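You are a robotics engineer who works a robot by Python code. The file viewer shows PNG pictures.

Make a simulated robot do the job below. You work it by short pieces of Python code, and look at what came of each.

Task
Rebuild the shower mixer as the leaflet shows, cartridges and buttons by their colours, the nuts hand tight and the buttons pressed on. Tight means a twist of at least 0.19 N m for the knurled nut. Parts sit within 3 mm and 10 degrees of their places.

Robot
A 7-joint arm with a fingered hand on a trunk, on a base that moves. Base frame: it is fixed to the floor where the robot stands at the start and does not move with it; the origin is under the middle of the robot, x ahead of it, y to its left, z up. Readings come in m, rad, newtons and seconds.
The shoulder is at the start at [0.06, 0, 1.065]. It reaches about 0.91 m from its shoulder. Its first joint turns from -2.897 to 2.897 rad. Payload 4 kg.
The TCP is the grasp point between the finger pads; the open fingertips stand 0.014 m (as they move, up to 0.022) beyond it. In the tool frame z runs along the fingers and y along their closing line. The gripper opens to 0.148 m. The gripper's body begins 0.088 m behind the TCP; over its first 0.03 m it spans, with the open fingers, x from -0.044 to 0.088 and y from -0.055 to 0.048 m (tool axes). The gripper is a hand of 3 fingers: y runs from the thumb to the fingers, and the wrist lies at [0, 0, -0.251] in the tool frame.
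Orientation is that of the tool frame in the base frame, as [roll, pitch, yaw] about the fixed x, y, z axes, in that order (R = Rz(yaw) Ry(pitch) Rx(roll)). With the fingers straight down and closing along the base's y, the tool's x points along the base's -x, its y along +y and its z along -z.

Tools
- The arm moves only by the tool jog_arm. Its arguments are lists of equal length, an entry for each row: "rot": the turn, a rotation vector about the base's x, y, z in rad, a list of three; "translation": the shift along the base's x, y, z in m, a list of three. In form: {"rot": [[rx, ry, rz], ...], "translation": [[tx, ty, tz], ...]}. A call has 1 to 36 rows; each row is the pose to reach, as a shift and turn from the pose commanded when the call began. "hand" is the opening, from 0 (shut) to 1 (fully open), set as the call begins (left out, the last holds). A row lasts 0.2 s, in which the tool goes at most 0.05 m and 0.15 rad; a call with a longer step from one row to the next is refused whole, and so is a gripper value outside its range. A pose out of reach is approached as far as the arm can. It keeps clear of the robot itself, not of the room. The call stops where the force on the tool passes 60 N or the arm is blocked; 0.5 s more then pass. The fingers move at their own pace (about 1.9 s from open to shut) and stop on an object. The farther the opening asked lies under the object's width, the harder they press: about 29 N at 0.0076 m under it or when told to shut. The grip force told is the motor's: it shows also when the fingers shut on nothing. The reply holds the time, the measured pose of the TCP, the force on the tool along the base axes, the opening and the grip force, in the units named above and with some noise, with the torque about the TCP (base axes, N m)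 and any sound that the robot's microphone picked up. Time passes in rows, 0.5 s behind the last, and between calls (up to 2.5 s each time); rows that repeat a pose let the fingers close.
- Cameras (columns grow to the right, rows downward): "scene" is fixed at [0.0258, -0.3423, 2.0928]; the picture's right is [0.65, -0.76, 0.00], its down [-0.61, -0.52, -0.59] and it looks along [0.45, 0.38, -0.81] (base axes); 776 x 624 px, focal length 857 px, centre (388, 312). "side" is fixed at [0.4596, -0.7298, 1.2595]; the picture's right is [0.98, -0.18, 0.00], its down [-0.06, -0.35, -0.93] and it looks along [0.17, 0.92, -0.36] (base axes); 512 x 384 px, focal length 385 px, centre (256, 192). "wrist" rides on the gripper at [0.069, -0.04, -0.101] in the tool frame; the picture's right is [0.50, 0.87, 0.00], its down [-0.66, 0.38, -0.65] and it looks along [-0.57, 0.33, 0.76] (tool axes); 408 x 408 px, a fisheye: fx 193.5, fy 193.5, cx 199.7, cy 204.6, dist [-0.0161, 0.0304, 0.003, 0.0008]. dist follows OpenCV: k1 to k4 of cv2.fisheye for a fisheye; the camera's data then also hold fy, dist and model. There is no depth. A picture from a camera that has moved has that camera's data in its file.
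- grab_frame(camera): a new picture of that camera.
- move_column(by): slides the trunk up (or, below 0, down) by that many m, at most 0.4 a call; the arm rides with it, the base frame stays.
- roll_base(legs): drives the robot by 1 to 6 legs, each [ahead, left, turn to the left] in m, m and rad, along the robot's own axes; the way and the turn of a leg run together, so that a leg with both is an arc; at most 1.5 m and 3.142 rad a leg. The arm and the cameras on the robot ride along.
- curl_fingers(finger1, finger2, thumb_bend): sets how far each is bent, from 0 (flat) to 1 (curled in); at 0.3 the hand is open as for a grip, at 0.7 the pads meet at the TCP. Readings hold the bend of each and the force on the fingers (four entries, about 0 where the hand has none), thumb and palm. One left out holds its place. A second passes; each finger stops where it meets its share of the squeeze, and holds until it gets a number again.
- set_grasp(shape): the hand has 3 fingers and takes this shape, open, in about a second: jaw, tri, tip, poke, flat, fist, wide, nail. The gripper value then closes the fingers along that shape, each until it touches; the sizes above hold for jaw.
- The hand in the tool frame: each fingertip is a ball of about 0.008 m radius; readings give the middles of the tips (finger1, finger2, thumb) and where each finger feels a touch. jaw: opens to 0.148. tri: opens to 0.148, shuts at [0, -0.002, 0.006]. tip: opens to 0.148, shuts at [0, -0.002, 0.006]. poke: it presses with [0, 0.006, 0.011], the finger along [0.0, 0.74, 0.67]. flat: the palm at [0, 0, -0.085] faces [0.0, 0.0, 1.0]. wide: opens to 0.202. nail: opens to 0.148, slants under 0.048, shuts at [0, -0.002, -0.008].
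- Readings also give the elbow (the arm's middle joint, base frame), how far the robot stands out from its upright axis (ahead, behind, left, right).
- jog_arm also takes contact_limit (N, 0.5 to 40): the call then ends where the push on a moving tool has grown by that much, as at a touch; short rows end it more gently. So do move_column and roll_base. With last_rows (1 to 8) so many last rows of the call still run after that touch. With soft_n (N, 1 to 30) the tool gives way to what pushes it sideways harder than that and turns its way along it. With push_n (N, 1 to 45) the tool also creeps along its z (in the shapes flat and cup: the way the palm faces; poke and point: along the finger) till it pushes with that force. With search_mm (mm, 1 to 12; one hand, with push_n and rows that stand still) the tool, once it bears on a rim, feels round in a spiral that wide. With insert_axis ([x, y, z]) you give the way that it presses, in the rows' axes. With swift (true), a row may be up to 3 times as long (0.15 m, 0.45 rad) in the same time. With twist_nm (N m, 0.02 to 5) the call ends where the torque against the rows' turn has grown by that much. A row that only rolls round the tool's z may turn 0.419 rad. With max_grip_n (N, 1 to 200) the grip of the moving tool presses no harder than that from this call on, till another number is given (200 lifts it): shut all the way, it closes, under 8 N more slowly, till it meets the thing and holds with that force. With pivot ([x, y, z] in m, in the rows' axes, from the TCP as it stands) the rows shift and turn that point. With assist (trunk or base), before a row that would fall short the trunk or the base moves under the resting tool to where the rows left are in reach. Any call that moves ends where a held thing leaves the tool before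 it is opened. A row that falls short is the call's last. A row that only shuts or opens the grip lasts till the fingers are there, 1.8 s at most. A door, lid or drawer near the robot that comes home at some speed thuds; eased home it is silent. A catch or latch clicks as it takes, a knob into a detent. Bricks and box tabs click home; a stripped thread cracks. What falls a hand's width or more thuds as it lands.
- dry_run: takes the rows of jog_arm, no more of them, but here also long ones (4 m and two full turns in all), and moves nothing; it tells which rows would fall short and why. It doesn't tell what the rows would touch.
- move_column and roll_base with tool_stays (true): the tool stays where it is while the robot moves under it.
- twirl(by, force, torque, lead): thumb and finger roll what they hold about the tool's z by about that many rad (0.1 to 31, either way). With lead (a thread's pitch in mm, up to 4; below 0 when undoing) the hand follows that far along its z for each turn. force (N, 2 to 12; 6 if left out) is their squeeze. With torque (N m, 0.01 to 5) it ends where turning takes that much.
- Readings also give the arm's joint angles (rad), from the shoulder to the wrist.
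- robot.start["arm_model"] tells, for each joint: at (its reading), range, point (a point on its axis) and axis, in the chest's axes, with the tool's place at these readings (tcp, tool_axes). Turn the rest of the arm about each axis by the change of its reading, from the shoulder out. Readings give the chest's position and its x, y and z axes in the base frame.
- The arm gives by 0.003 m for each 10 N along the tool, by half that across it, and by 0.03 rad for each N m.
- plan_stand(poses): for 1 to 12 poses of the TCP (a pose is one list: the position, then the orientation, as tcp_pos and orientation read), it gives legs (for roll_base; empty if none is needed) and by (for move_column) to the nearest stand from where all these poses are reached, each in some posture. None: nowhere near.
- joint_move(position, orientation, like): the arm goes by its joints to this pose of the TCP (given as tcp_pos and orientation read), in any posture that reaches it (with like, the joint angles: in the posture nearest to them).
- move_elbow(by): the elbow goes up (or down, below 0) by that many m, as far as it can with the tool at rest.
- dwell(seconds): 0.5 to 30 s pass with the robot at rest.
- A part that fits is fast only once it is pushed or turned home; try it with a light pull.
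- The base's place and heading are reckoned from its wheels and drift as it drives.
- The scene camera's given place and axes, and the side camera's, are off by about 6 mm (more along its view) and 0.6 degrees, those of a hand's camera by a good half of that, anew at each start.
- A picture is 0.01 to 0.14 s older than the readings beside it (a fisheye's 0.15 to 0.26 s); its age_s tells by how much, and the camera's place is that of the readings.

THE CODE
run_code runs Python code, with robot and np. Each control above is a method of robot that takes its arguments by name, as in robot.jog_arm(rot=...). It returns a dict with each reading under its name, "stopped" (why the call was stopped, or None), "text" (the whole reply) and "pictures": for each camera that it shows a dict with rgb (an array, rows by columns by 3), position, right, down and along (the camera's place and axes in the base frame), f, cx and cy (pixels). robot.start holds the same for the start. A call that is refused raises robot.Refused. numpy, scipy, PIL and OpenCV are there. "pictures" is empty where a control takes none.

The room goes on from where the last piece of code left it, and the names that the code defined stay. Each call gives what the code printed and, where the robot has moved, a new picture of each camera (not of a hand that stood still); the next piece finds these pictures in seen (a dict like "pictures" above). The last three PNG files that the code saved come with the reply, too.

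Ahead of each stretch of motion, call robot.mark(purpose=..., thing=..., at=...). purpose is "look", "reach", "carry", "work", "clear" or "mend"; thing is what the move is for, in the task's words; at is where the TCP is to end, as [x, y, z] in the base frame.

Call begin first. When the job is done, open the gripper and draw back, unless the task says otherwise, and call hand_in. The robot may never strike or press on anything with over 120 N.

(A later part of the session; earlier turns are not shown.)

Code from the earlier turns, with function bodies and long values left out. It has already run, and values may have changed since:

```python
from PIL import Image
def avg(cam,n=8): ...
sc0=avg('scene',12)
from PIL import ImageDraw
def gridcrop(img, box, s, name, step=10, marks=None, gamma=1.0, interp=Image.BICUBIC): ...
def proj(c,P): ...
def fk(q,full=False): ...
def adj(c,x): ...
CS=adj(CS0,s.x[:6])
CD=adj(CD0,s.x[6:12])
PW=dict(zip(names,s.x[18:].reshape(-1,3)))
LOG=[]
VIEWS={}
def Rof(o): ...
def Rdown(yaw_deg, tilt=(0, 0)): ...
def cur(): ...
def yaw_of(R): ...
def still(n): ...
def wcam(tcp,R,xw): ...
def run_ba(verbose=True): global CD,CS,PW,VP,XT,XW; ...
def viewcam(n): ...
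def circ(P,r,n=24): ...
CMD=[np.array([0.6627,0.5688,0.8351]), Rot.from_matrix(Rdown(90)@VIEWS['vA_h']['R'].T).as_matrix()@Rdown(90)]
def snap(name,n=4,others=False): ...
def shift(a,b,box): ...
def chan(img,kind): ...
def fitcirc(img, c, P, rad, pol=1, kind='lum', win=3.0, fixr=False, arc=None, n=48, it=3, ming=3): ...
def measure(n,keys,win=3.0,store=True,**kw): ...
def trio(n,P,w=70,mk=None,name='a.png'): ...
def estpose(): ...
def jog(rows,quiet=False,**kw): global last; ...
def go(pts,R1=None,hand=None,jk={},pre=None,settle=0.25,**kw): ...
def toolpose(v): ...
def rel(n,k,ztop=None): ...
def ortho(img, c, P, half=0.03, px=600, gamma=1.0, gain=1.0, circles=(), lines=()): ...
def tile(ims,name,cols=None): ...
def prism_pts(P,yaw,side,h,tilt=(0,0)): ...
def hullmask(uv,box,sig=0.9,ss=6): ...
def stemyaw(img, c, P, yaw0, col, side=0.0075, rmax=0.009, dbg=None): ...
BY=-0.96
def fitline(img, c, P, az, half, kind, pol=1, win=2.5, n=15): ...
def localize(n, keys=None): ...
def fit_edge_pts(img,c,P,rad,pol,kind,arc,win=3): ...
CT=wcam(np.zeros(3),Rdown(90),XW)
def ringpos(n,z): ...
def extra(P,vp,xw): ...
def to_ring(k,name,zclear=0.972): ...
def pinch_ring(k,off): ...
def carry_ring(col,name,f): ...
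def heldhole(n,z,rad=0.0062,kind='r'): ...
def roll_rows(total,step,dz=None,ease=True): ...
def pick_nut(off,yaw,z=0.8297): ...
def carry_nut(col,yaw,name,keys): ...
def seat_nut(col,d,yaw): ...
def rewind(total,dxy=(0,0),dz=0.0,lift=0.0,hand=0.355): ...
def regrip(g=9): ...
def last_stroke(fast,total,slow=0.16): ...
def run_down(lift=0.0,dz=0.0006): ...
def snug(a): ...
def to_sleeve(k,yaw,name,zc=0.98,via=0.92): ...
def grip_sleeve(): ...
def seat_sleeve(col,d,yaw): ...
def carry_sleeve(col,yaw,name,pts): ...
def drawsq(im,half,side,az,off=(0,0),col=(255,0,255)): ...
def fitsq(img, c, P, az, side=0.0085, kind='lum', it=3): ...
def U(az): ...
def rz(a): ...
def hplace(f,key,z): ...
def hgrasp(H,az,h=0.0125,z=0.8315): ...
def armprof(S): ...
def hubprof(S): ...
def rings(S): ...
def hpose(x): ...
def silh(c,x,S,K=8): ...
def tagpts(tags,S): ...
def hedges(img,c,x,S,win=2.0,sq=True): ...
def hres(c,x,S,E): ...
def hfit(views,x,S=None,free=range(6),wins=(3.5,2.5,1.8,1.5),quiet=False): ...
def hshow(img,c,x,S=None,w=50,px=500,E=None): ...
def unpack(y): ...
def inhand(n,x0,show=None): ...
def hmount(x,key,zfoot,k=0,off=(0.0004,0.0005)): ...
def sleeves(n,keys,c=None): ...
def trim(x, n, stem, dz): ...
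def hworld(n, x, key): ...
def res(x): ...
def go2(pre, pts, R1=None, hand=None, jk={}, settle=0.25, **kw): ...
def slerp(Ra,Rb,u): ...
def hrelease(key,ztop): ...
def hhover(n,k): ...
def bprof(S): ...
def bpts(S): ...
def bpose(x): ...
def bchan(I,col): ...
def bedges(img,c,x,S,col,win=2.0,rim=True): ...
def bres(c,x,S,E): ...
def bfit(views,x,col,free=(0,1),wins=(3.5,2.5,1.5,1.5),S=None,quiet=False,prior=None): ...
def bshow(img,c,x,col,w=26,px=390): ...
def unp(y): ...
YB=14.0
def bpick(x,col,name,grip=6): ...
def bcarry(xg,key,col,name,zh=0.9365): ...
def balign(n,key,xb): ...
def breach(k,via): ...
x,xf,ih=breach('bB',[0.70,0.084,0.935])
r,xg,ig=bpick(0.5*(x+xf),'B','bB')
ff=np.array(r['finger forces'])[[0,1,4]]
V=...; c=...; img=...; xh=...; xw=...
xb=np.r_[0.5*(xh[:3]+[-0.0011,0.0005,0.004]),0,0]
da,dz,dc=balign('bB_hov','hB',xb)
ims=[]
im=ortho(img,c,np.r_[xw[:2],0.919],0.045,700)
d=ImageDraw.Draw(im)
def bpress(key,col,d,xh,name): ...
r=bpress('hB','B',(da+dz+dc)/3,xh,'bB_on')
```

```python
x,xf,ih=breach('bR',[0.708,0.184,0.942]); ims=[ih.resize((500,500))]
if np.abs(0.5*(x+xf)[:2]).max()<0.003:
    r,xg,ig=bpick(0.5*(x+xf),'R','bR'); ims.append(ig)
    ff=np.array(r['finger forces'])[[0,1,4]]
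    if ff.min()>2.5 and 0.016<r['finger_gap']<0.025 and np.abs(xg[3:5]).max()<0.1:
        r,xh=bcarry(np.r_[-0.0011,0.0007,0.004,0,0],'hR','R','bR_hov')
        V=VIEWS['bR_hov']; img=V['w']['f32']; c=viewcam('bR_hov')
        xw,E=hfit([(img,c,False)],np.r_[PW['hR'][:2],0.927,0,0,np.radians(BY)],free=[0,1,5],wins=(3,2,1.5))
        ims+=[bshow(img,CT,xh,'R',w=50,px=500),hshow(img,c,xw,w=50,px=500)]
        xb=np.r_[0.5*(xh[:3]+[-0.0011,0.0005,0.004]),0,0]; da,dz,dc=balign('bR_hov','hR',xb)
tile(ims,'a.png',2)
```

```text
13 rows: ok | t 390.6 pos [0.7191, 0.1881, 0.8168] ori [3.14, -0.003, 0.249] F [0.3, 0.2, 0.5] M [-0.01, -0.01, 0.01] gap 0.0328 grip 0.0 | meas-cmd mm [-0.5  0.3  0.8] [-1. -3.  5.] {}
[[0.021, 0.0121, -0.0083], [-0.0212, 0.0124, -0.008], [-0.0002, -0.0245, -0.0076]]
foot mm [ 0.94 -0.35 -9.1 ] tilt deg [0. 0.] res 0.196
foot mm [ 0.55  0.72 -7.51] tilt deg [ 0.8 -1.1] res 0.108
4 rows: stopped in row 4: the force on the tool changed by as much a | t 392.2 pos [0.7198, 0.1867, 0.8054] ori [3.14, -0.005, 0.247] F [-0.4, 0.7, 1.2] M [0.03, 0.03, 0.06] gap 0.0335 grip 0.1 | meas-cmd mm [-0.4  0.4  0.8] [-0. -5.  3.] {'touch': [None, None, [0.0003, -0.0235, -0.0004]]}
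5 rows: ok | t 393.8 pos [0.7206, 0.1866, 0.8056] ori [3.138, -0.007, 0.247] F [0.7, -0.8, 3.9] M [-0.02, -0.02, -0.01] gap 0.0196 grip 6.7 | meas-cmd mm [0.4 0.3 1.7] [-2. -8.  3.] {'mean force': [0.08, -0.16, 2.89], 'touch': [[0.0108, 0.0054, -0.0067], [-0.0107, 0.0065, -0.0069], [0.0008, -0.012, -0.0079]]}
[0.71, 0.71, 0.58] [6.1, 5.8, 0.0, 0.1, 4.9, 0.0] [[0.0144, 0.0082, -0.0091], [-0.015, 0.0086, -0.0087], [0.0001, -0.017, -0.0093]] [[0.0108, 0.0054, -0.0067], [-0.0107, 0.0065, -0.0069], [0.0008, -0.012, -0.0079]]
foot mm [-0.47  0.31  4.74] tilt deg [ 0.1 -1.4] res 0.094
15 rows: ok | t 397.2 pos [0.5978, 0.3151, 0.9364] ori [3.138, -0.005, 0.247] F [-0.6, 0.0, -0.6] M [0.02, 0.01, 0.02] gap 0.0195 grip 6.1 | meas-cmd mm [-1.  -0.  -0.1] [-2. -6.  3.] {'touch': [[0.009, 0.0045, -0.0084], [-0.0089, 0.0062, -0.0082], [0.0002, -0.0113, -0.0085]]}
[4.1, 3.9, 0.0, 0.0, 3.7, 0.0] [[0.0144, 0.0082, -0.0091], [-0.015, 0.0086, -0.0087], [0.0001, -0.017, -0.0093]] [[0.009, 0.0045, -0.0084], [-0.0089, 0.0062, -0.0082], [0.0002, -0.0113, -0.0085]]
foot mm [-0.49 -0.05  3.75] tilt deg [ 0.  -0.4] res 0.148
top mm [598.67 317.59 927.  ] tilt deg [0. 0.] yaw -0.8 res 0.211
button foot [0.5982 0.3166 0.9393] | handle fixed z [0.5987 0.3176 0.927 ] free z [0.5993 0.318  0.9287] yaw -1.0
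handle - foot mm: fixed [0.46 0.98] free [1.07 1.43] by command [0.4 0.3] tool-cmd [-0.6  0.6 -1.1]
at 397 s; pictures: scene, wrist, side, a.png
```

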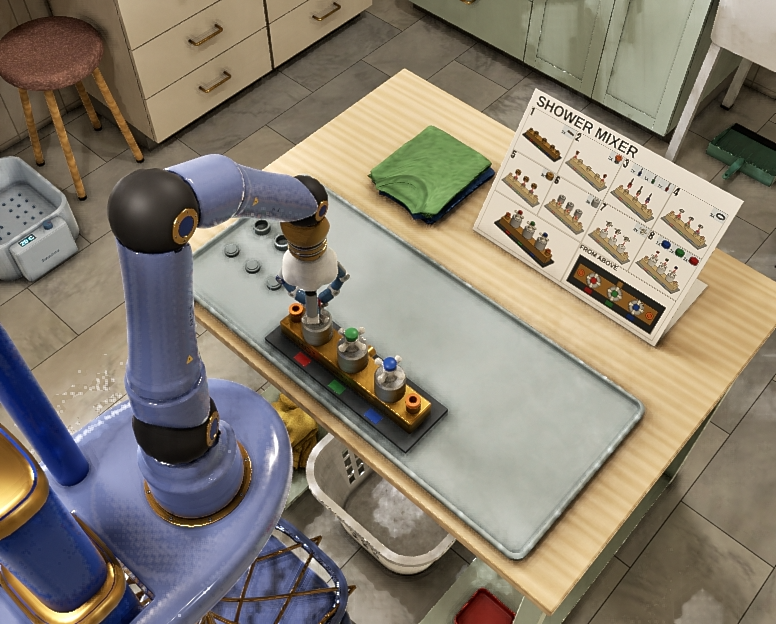

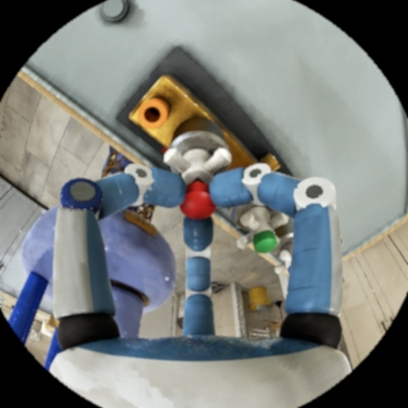

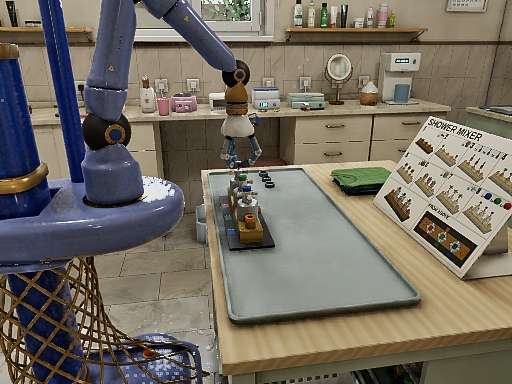

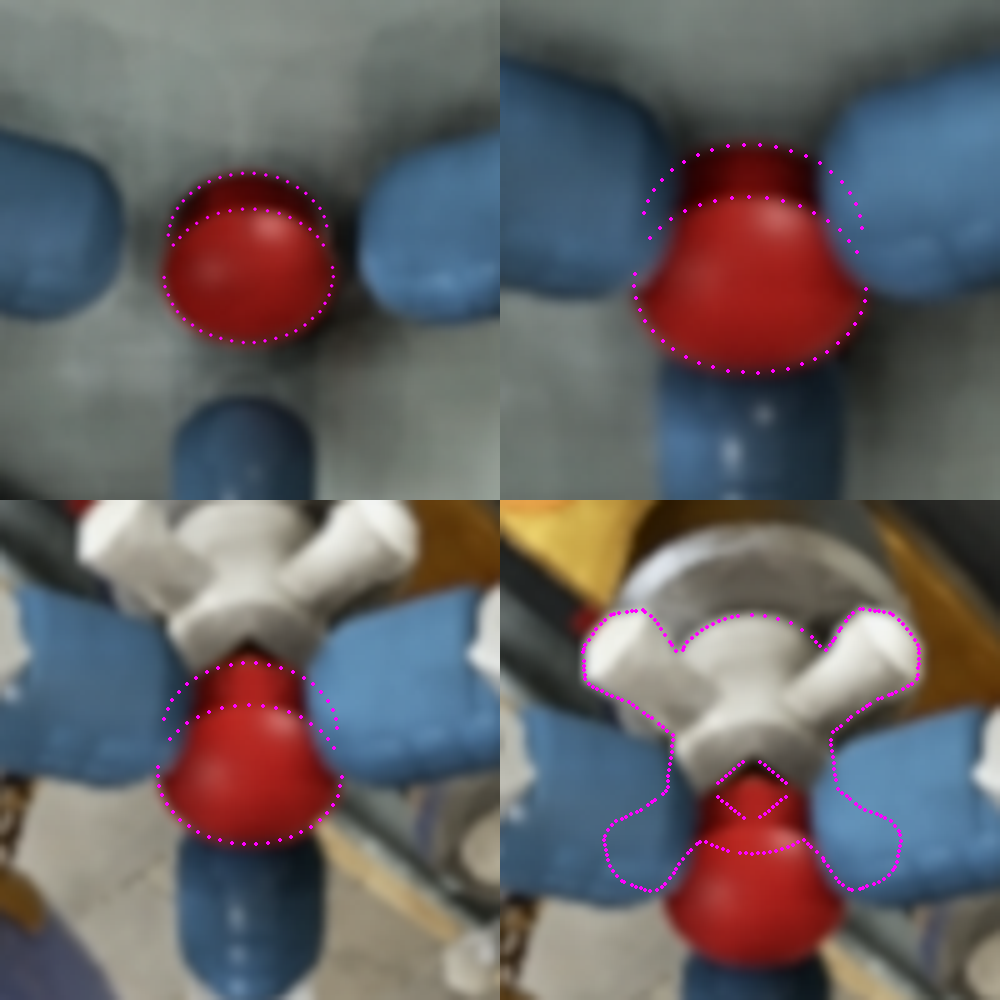

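```python
r=bpress('hR','R',np.array([0.0005,0.0007]),xh,'bR_on')
```

```text
6 rows: stopped in row 6: the force on the tool changed by as much a | t 399.0 pos [0.5998, 0.317, 0.9232] ori [3.14, -0.005, 0.247] F [0.6, -0.4, 1.6] M [0.02, -0.01, 0.01] gap 0.0195 grip 5.8 | meas-cmd mm [0.5 1.2 0.8] [-0. -5.  3.] {'touch': [[0.01, 0.0054, -0.009], [-0.0104, 0.0054, -0.0093], [0.0001, -0.011, -0.0085]], 'heard': 'snap'}
[0.5993 0.3158 0.9224] [4.8, 4.7, 0.1, 0.0, 4.1, 0.0] [[0.01, 0.0054, -0.009], [-0.0104, 0.0054, -0.0093], [0.0001, -0.011, -0.0085]] heard snap
3 rows: ok | t 399.9 pos [0.5984, 0.3162, 0.9231] ori [3.14, -0.007, 0.247] F [-0.5, -1.2, 6.3] M [-0.02, 0.01, 0.01] gap 0.0197 grip 5.7 | meas-cmd mm [-0.9  0.4  2.4] [ 0. -7.  3.] {'mean force': [-0.31, -0.28, 4.67], 'touch': [[0.0089, 0.0049, -0.0084], [-0.0097, 0.0057, -0.0083], [0.0001, -0.0109, -0.0093]]}
[0.5993 0.3158 0.9207] [5.4, 6.8, 0.0, 0.0, 4.6, 0.0] [[0.0089, 0.0049, -0.0084], [-0.0097, 0.0057, -0.0083], [0.0001, -0.0109, -0.0093]] heard None
foot mm [-0.55  1.01  6.87] tilt deg [ 0.9 -1.8] res 0.119
top mm [598.8  317.11 927.  ] tilt deg [0. 0.] yaw -1.1 res 0.212
at 400 s; pictures: scene, wrist, side, a.png
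```

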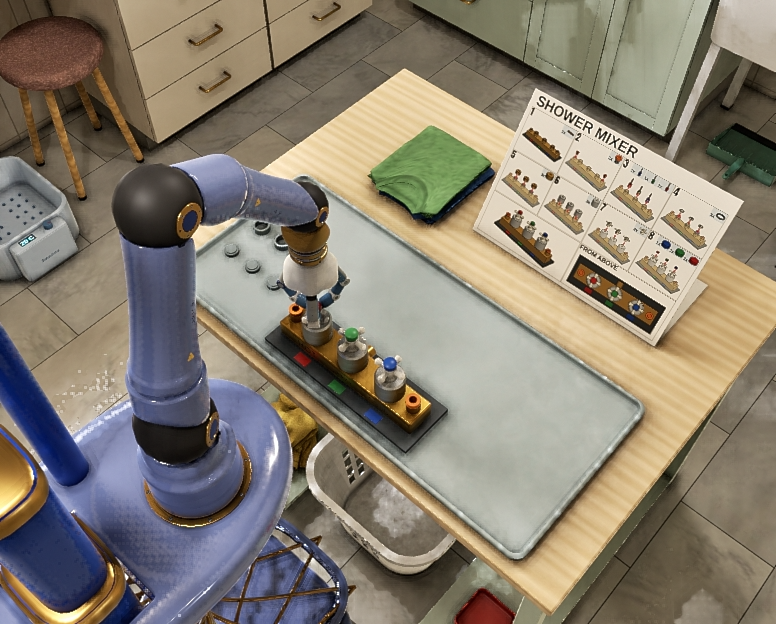

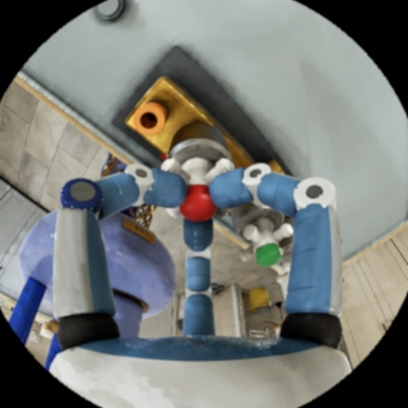

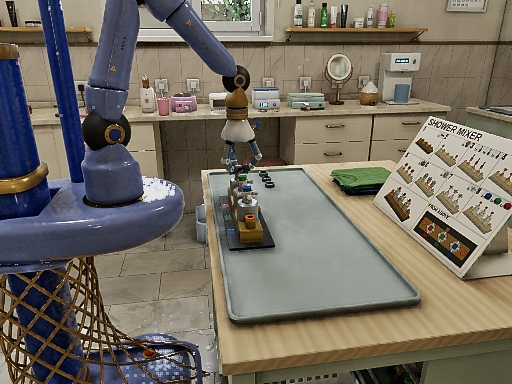

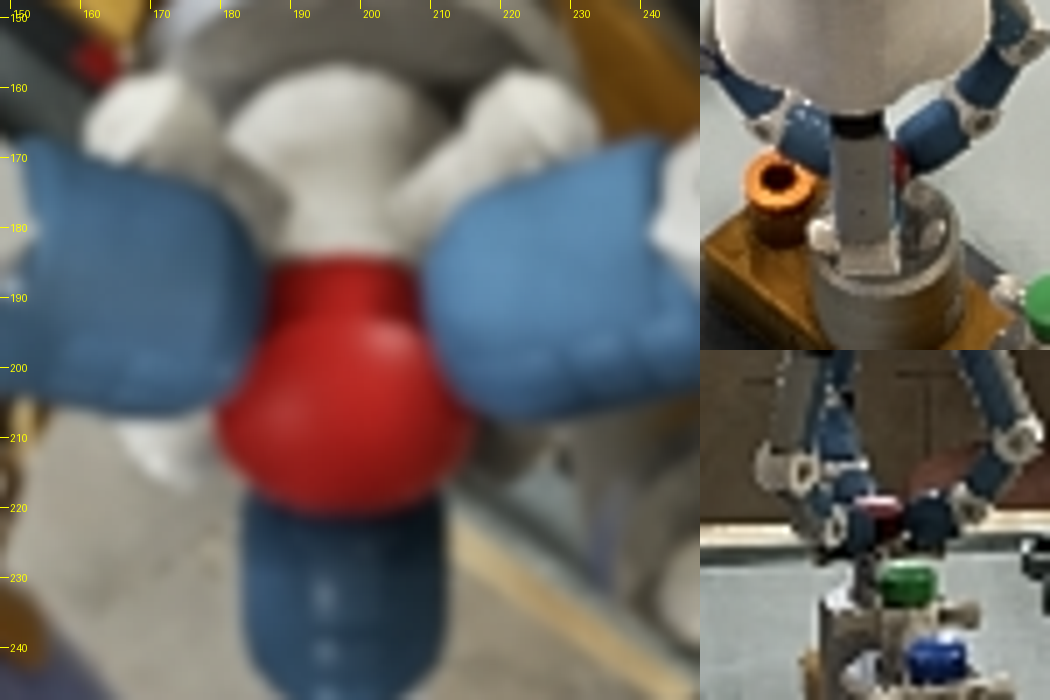

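```python
p=CMD[0].copy(); F=np.array([0.55,0.40,1.09])
robot.mark(purpose='clear',thing='red button',at=F.tolist())
r=go([np.r_[p[:2],0.985]],Rdown(YB),hand=0.3,pre=[[0,0,0.003],[0,0,0.008]],acc=0.016,settle=0)
snap('end1',6,True)
r=go([F],Rdown(YB),hand=1.0,acc=0.012,vmax=0.025)
snap('end2',8,True); V=VIEWS['end2']
sc=avg('scene',8); sd=avg('side',8)
u=proj(CS,np.r_[PW['hG'][:2],0.88])[0].astype(int); u2=proj(CD,np.r_[PW['hG'][:2],0.88])[0].astype(int)
tile([gridcrop(sc['rgb'],(u[0]-95,u[1]-85,u[0]+100,u[1]+110),4,None,step=0),gridcrop(sd['rgb'],(u2[0]-39,u2[1]-35,u2[0]+39,u2[1]+43),10,None,step=0)],'a.png')
tile([Image.fromarray(VIEWS[n]['w']['rgb']).resize((780,780),Image.BICUBIC) for n in ['end1','end2']],'b.png')
gridcrop(sc['rgb'],(465,80,750,350),4,'c.png',step=0)
for k in ['hR','hG','hB']:
    print(k,end=' '); xs_,E=hfit([(sc['f32'],CS,False)],np.r_[PW[k][:2]-[0.0008,0.0008],0.927,0,0,np.radians(2)],free=[0,1,5],wins=(2,1.5,1.2))
    print('  button',end=' '); bfit([(sc['f32'],CS),(sd['f32'],CD)],np.r_[PW[k][:2]-[0.0008,0.0008],0.927,0,0],k[1],free=(0,1,2),wins=(1.5,1.2,1.2))
```

```text
5 rows: ok | t 401.3 pos [0.5993, 0.3173, 0.9868] ori [3.14, -0.007, 0.247] F [0.4, -0.2, -0.1] M [0.01, 0.02, -0.01] gap 0.0464 grip 0.0 | meas-cmd mm [-0.   1.5  1.8] [ 0. -7.  3.] {}
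8 rows: ok | t 403.2 pos [0.5498, 0.4012, 1.0907] ori [3.138, -0.007, 0.247] F [-0.9, -0.9, 0.2] M [-0.02, 0.04, 0.01] gap 0.1479 grip 0.0 | meas-cmd mm [-0.2  1.2  0.7] [-2. -8.  3.] {}
hR top mm [597.78 315.29 927.  ] tilt deg [0. 0.] yaw -1.1 res 0.261
  button foot mm [597.54 314.27 929.49] tilt deg [0. 0.] res 0.215
hG top mm [597.32 230.14 927.  ] tilt deg [0. 0.] yaw 0.2 res 0.225
  button foot mm [598.27 231.23 926.13] tilt deg [0. 0.] res 0.286
hB top mm [594.94 144.9  927.  ] tilt deg [0. 0.] yaw 5.2 res 0.204
  button foot mm [595.67 145.   927.09] tilt deg [0. 0.] res 0.198
at 403 s; pictures: scene, wrist, side, a.png, b.png, c.png
```

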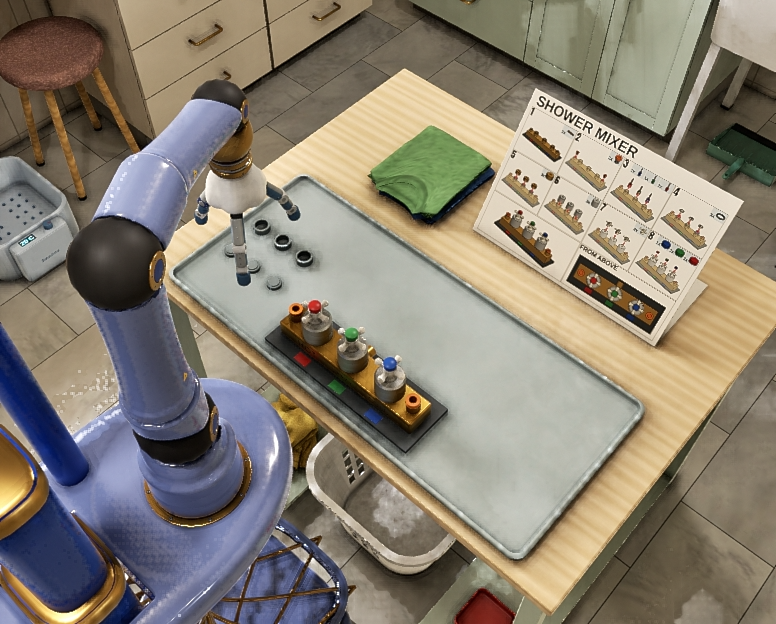

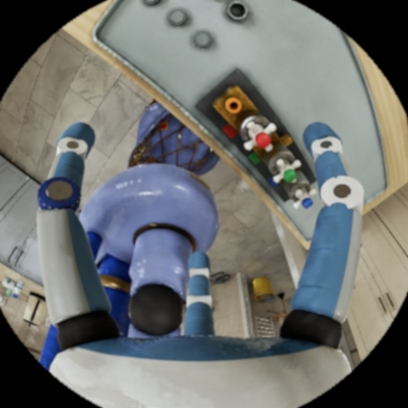

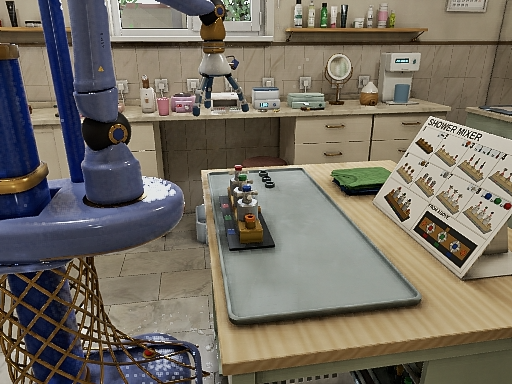

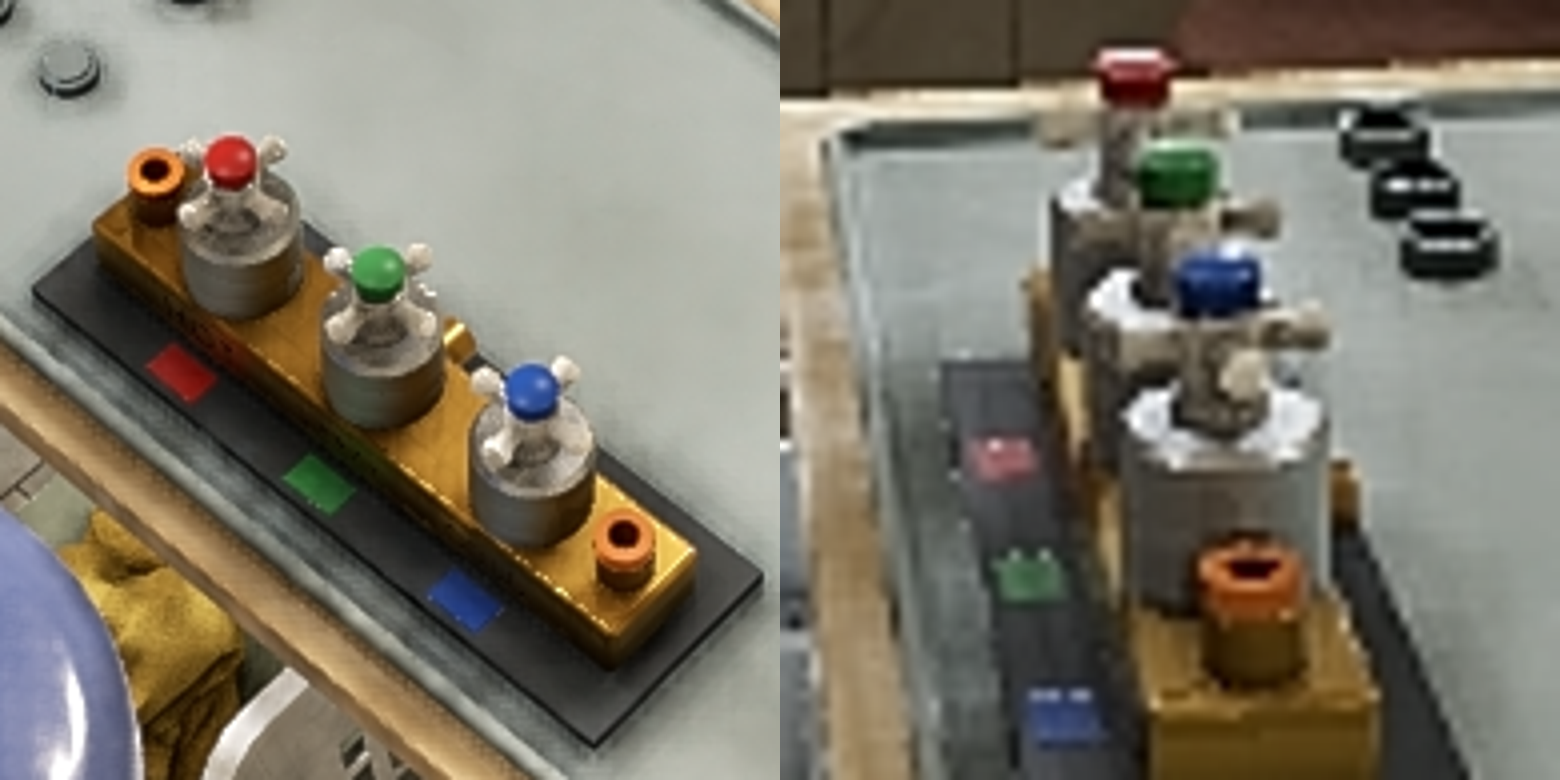

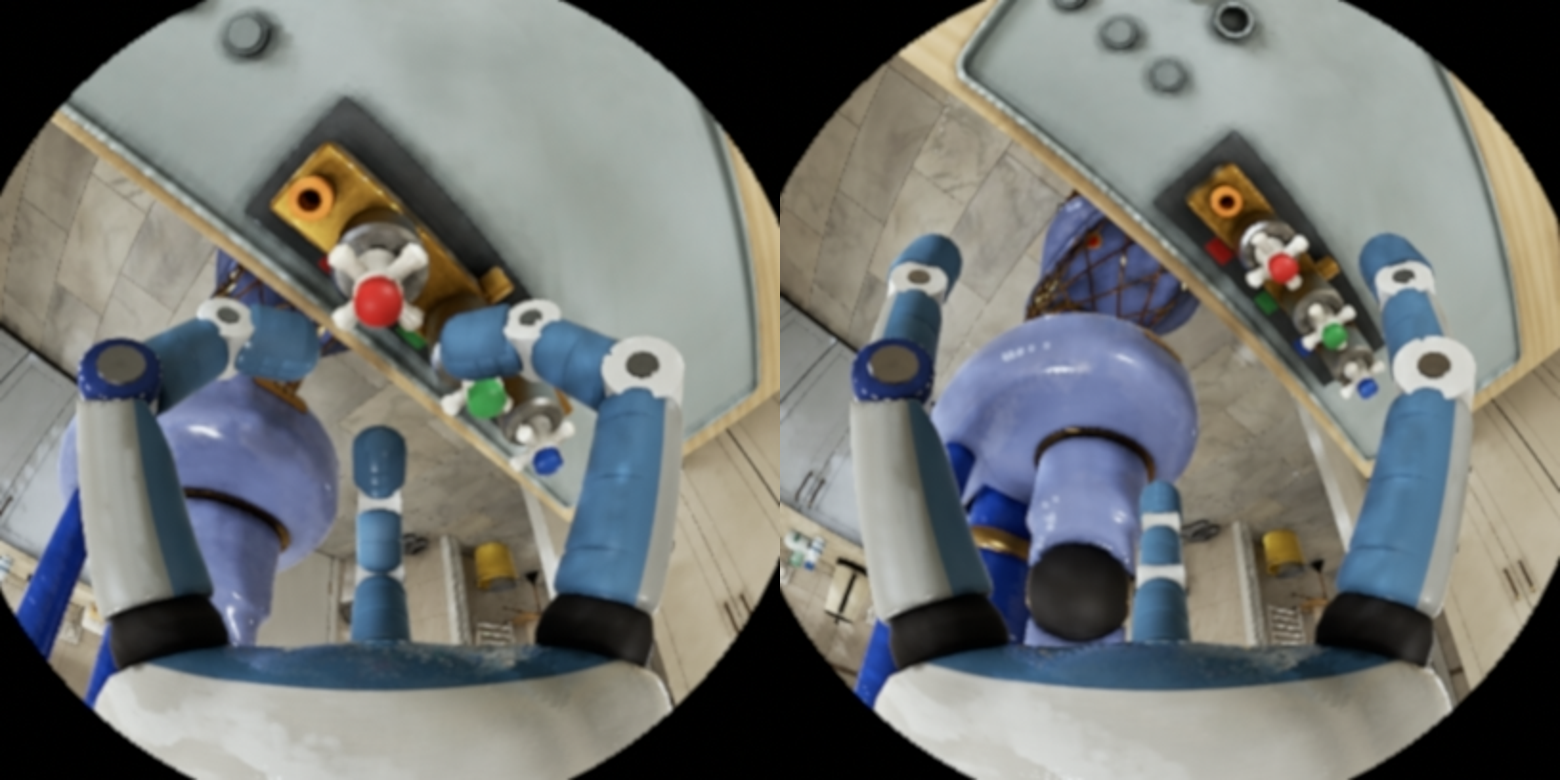

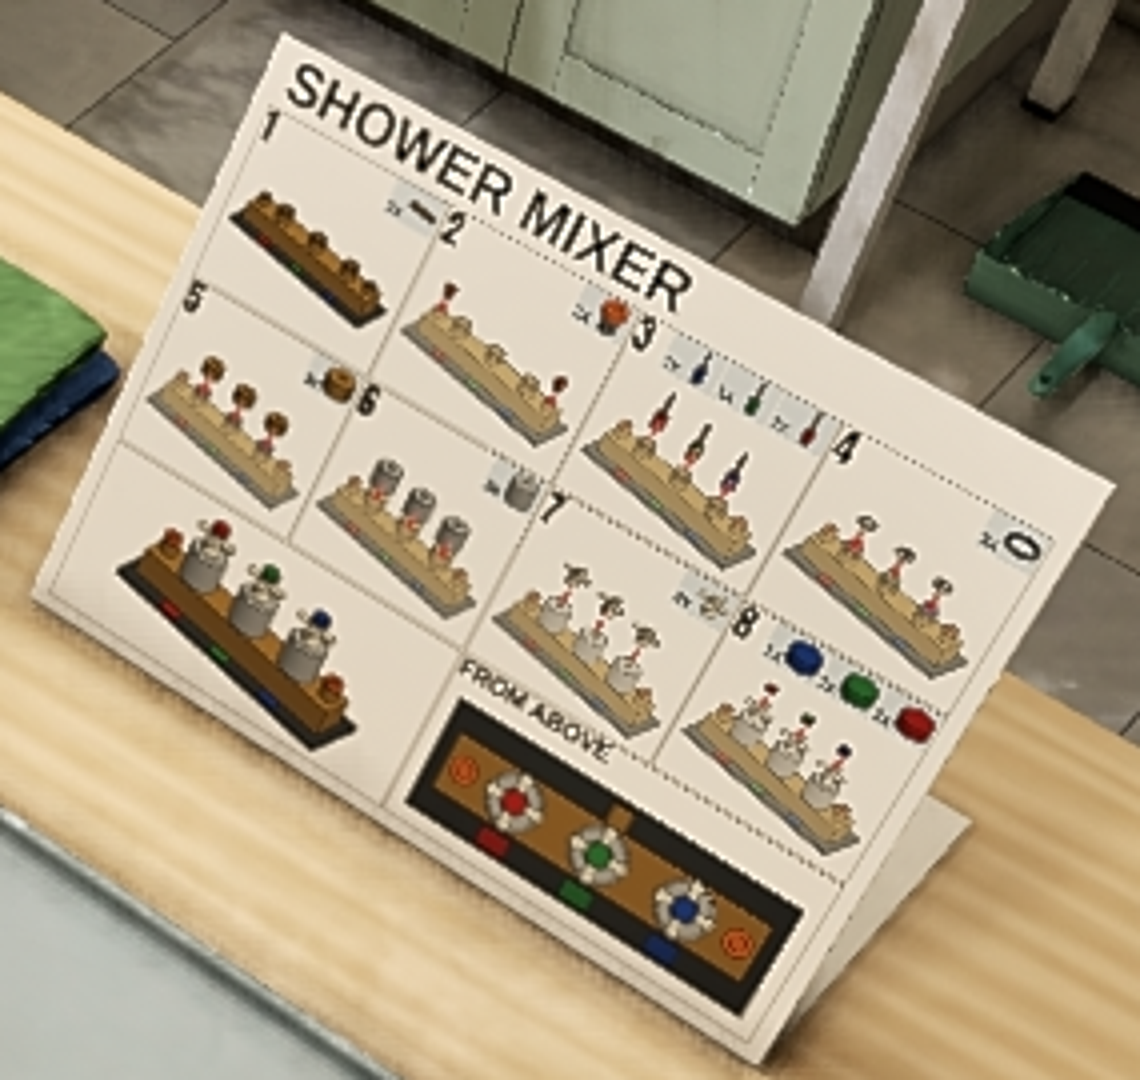

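```python
for n,ks in [('end1',['hR']),('end2',['hR','hG']),('bB_hov',['hG']),('bB_on',['hG'])]:
    img=VIEWS[n]['w']['f32']; c=viewcam(n)
    for k in ks:
        xh_,E=hfit([(img,c,False)],np.r_[PW[k][:2],0.927,0,0,np.radians(BY)],free=[0,1,5],wins=(4,3,2,1.5),quiet=True)
        xb_=bfit([(img,c)],np.r_[xh_[:2],0.927,0,0],k[1],quiet=True)
        d=xb_[:3]-c['t']; s=((xh_[:3]-c['t'])[:2]@d[:2])/(d[:2]@d[:2]); q=c['t']+s*d
        print(n,k,'button minus handle top (mm), on the handle axis:',np.round((q-xh_[:3])*1000,1),'| if flush, off centre:',np.round((xb_[:2]-xh_[:2])*1000,1))
s0=sc0['rgb'] if isinstance(sc0,dict) else sc0
tile([Image.fromarray(np.asarray(s0).astype(np.uint8)),Image.fromarray(sc['rgb'])],'a.png')
V=VIEWS['end1']; u=proj(viewcam('end1'),np.r_[PW['hR'][:2],0.92])[0].astype(int)
V2=VIEWS['end2']; u2=proj(viewcam('end2'),np.r_[PW['hG'][:2],0.92])[0].astype(int)
tile([gridcrop(V['w']['rgb'],(u[0]-45,u[1]-45,u[0]+45,u[1]+45),7,None,step=0),gridcrop(V2['w']['rgb'],(u2[0]-63,u2[1]-80,u2[0]+63,u2[1]+46),5,None,step=0)],'b.png')
print([(L['time_s'],L['heard']) for L in LOG if 'heard' in L]); print('max force',max(np.linalg.norm(L['force']) for L in LOG))
```

```text
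end1 hR button minus handle top (mm), on the handle axis: [ 0.2 -0.2  2.9] | if flush, off centre: [-0.8 -1.2]
end2 hR button minus handle top (mm), on the handle axis: [-0.2  0.   2. ] | if flush, off centre: [-0.2 -1.1]
end2 hG button minus handle top (mm), on the handle axis: [-0.5  0.   2. ] | if flush, off centre: [-0.5 -1.7]
bB_hov hG button minus handle top (mm), on the handle axis: [-0.  -0.   1.5] | if flush, off centre: [-0.8  0.4]
bB_on hG button minus handle top (mm), on the handle axis: [0.1 0.1 1.3] | if flush, off centre: [-0.7  0.6]
[(374.3, 'snap'), (386.9, 'snap'), (399.0, 'snap')]
max force 11.311056537742175
at 403 s; pictures: a.png, b.png
```

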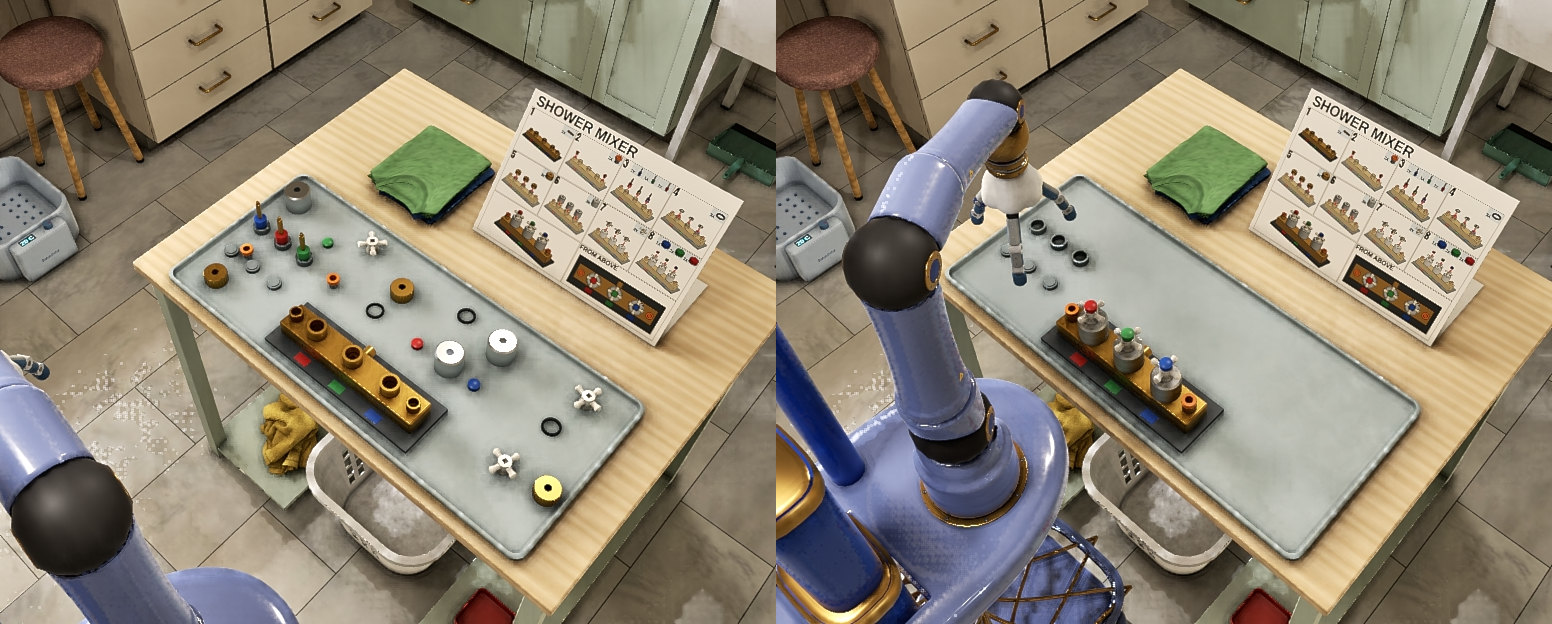

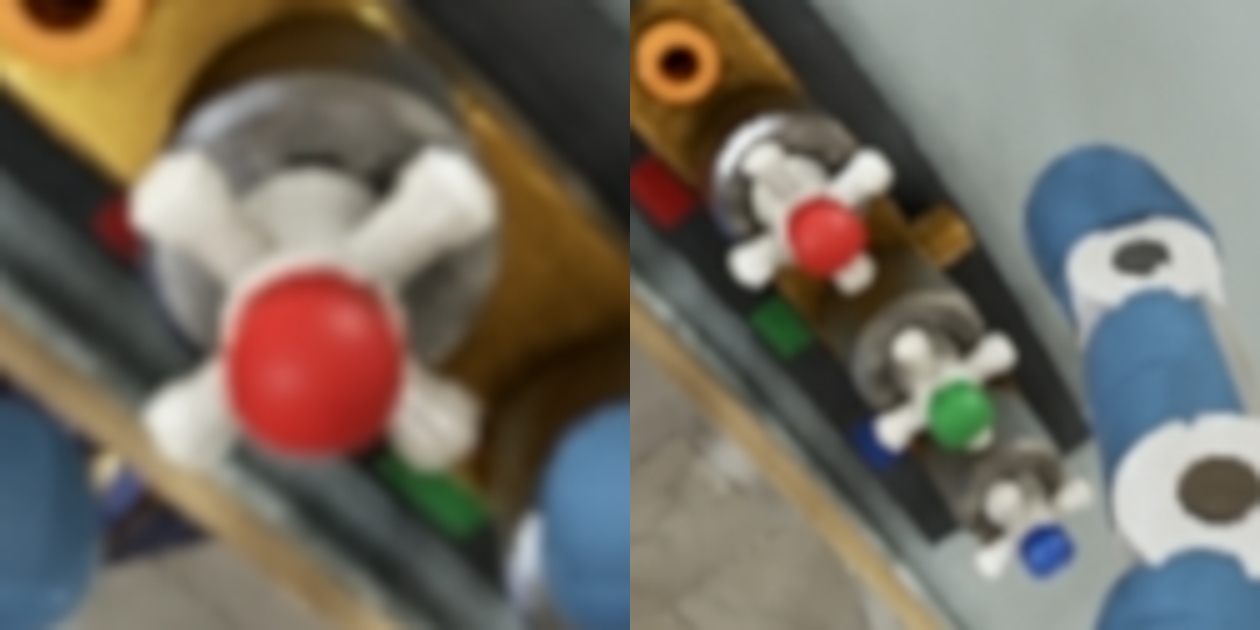

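```python
ims=[]
for k in ['hR','hG','hB']:
    img=sc['f32']; c=CS
    xh_,E=hfit([(img,c,False)],np.r_[PW[k][:2]-0.0008,0.927,0,0,np.radians(2)],free=[0,1,5],wins=(2,1.5,1.2),quiet=True)
    xb_=bfit([(img,c)],np.r_[xh_[:2],0.927,0,0],k[1],wins=(2,1.5,1.2),quiet=True)
    d=xb_[:3]-c['t']; s=((xh_[:3]-c['t'])[:2]@d[:2])/(d[:2]@d[:2]); q=c['t']+s*d
    # colour centroid of the cap against the model seated flush
    u=proj(c,np.r_[xh_[:2],0.932])[0]; yy,xx=np.mgrid[int(u[1])-11:int(u[1])+12,int(u[0])-11:int(u[0])+12]; I=img[yy,xx]
    w=np.clip(bchan(I,k[1])/(I.mean(-1)+15)-0.25,0,0.3); cen=np.array([(w*(xx+0.5)).sum(),(w*(yy+0.5)).sum()])/w.sum()
    up=proj(c,np.r_[xh_[:2],0.933])[0]-u
    print(k,'edge fit: gap mm',np.round((q-xh_[:3])[2]*1000,1),'| centroid: gap mm',np.round((cen-u)@up/(up@up),1))
    ims.append(bshow(img,c,np.r_[xh_[:2],0.927,0,0],k[1],w=22,px=440))
for k in ['hR','hG','hB']: ims.append(bshow(sd['f32'],CD,np.r_[PW[k][:2],0.927,0,0],k[1],w=14,px=440))
tile(ims,'a.png',3)
```

```text
hR edge fit: gap mm 1.1 | centroid: gap mm -0.5
hG edge fit: gap mm 1.1 | centroid: gap mm -0.1
hB edge fit: gap mm 1.1 | centroid: gap mm 1.3
at 403 s; pictures: a.png
```

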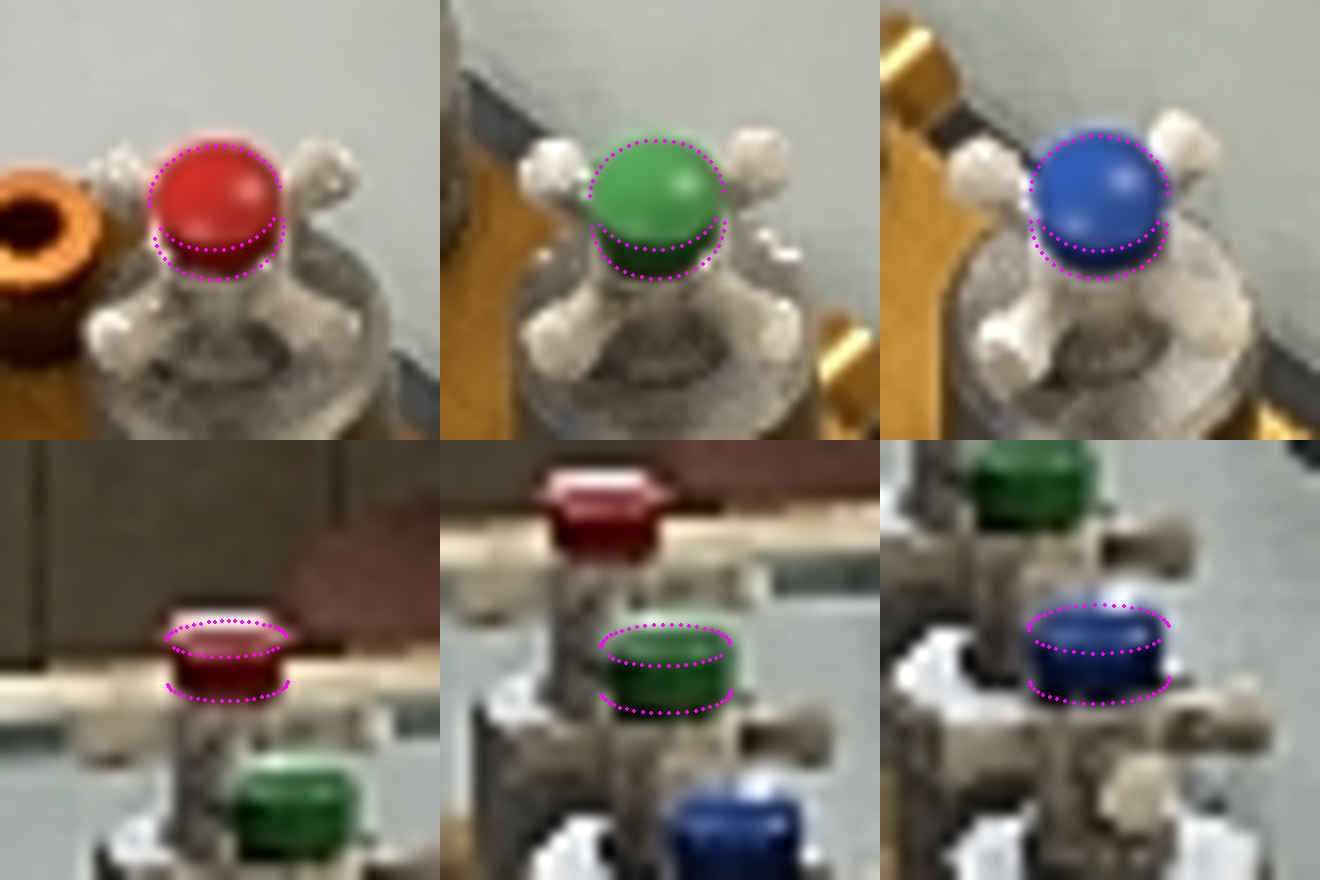

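Request:
hand_in()

```text
Handed in.
```

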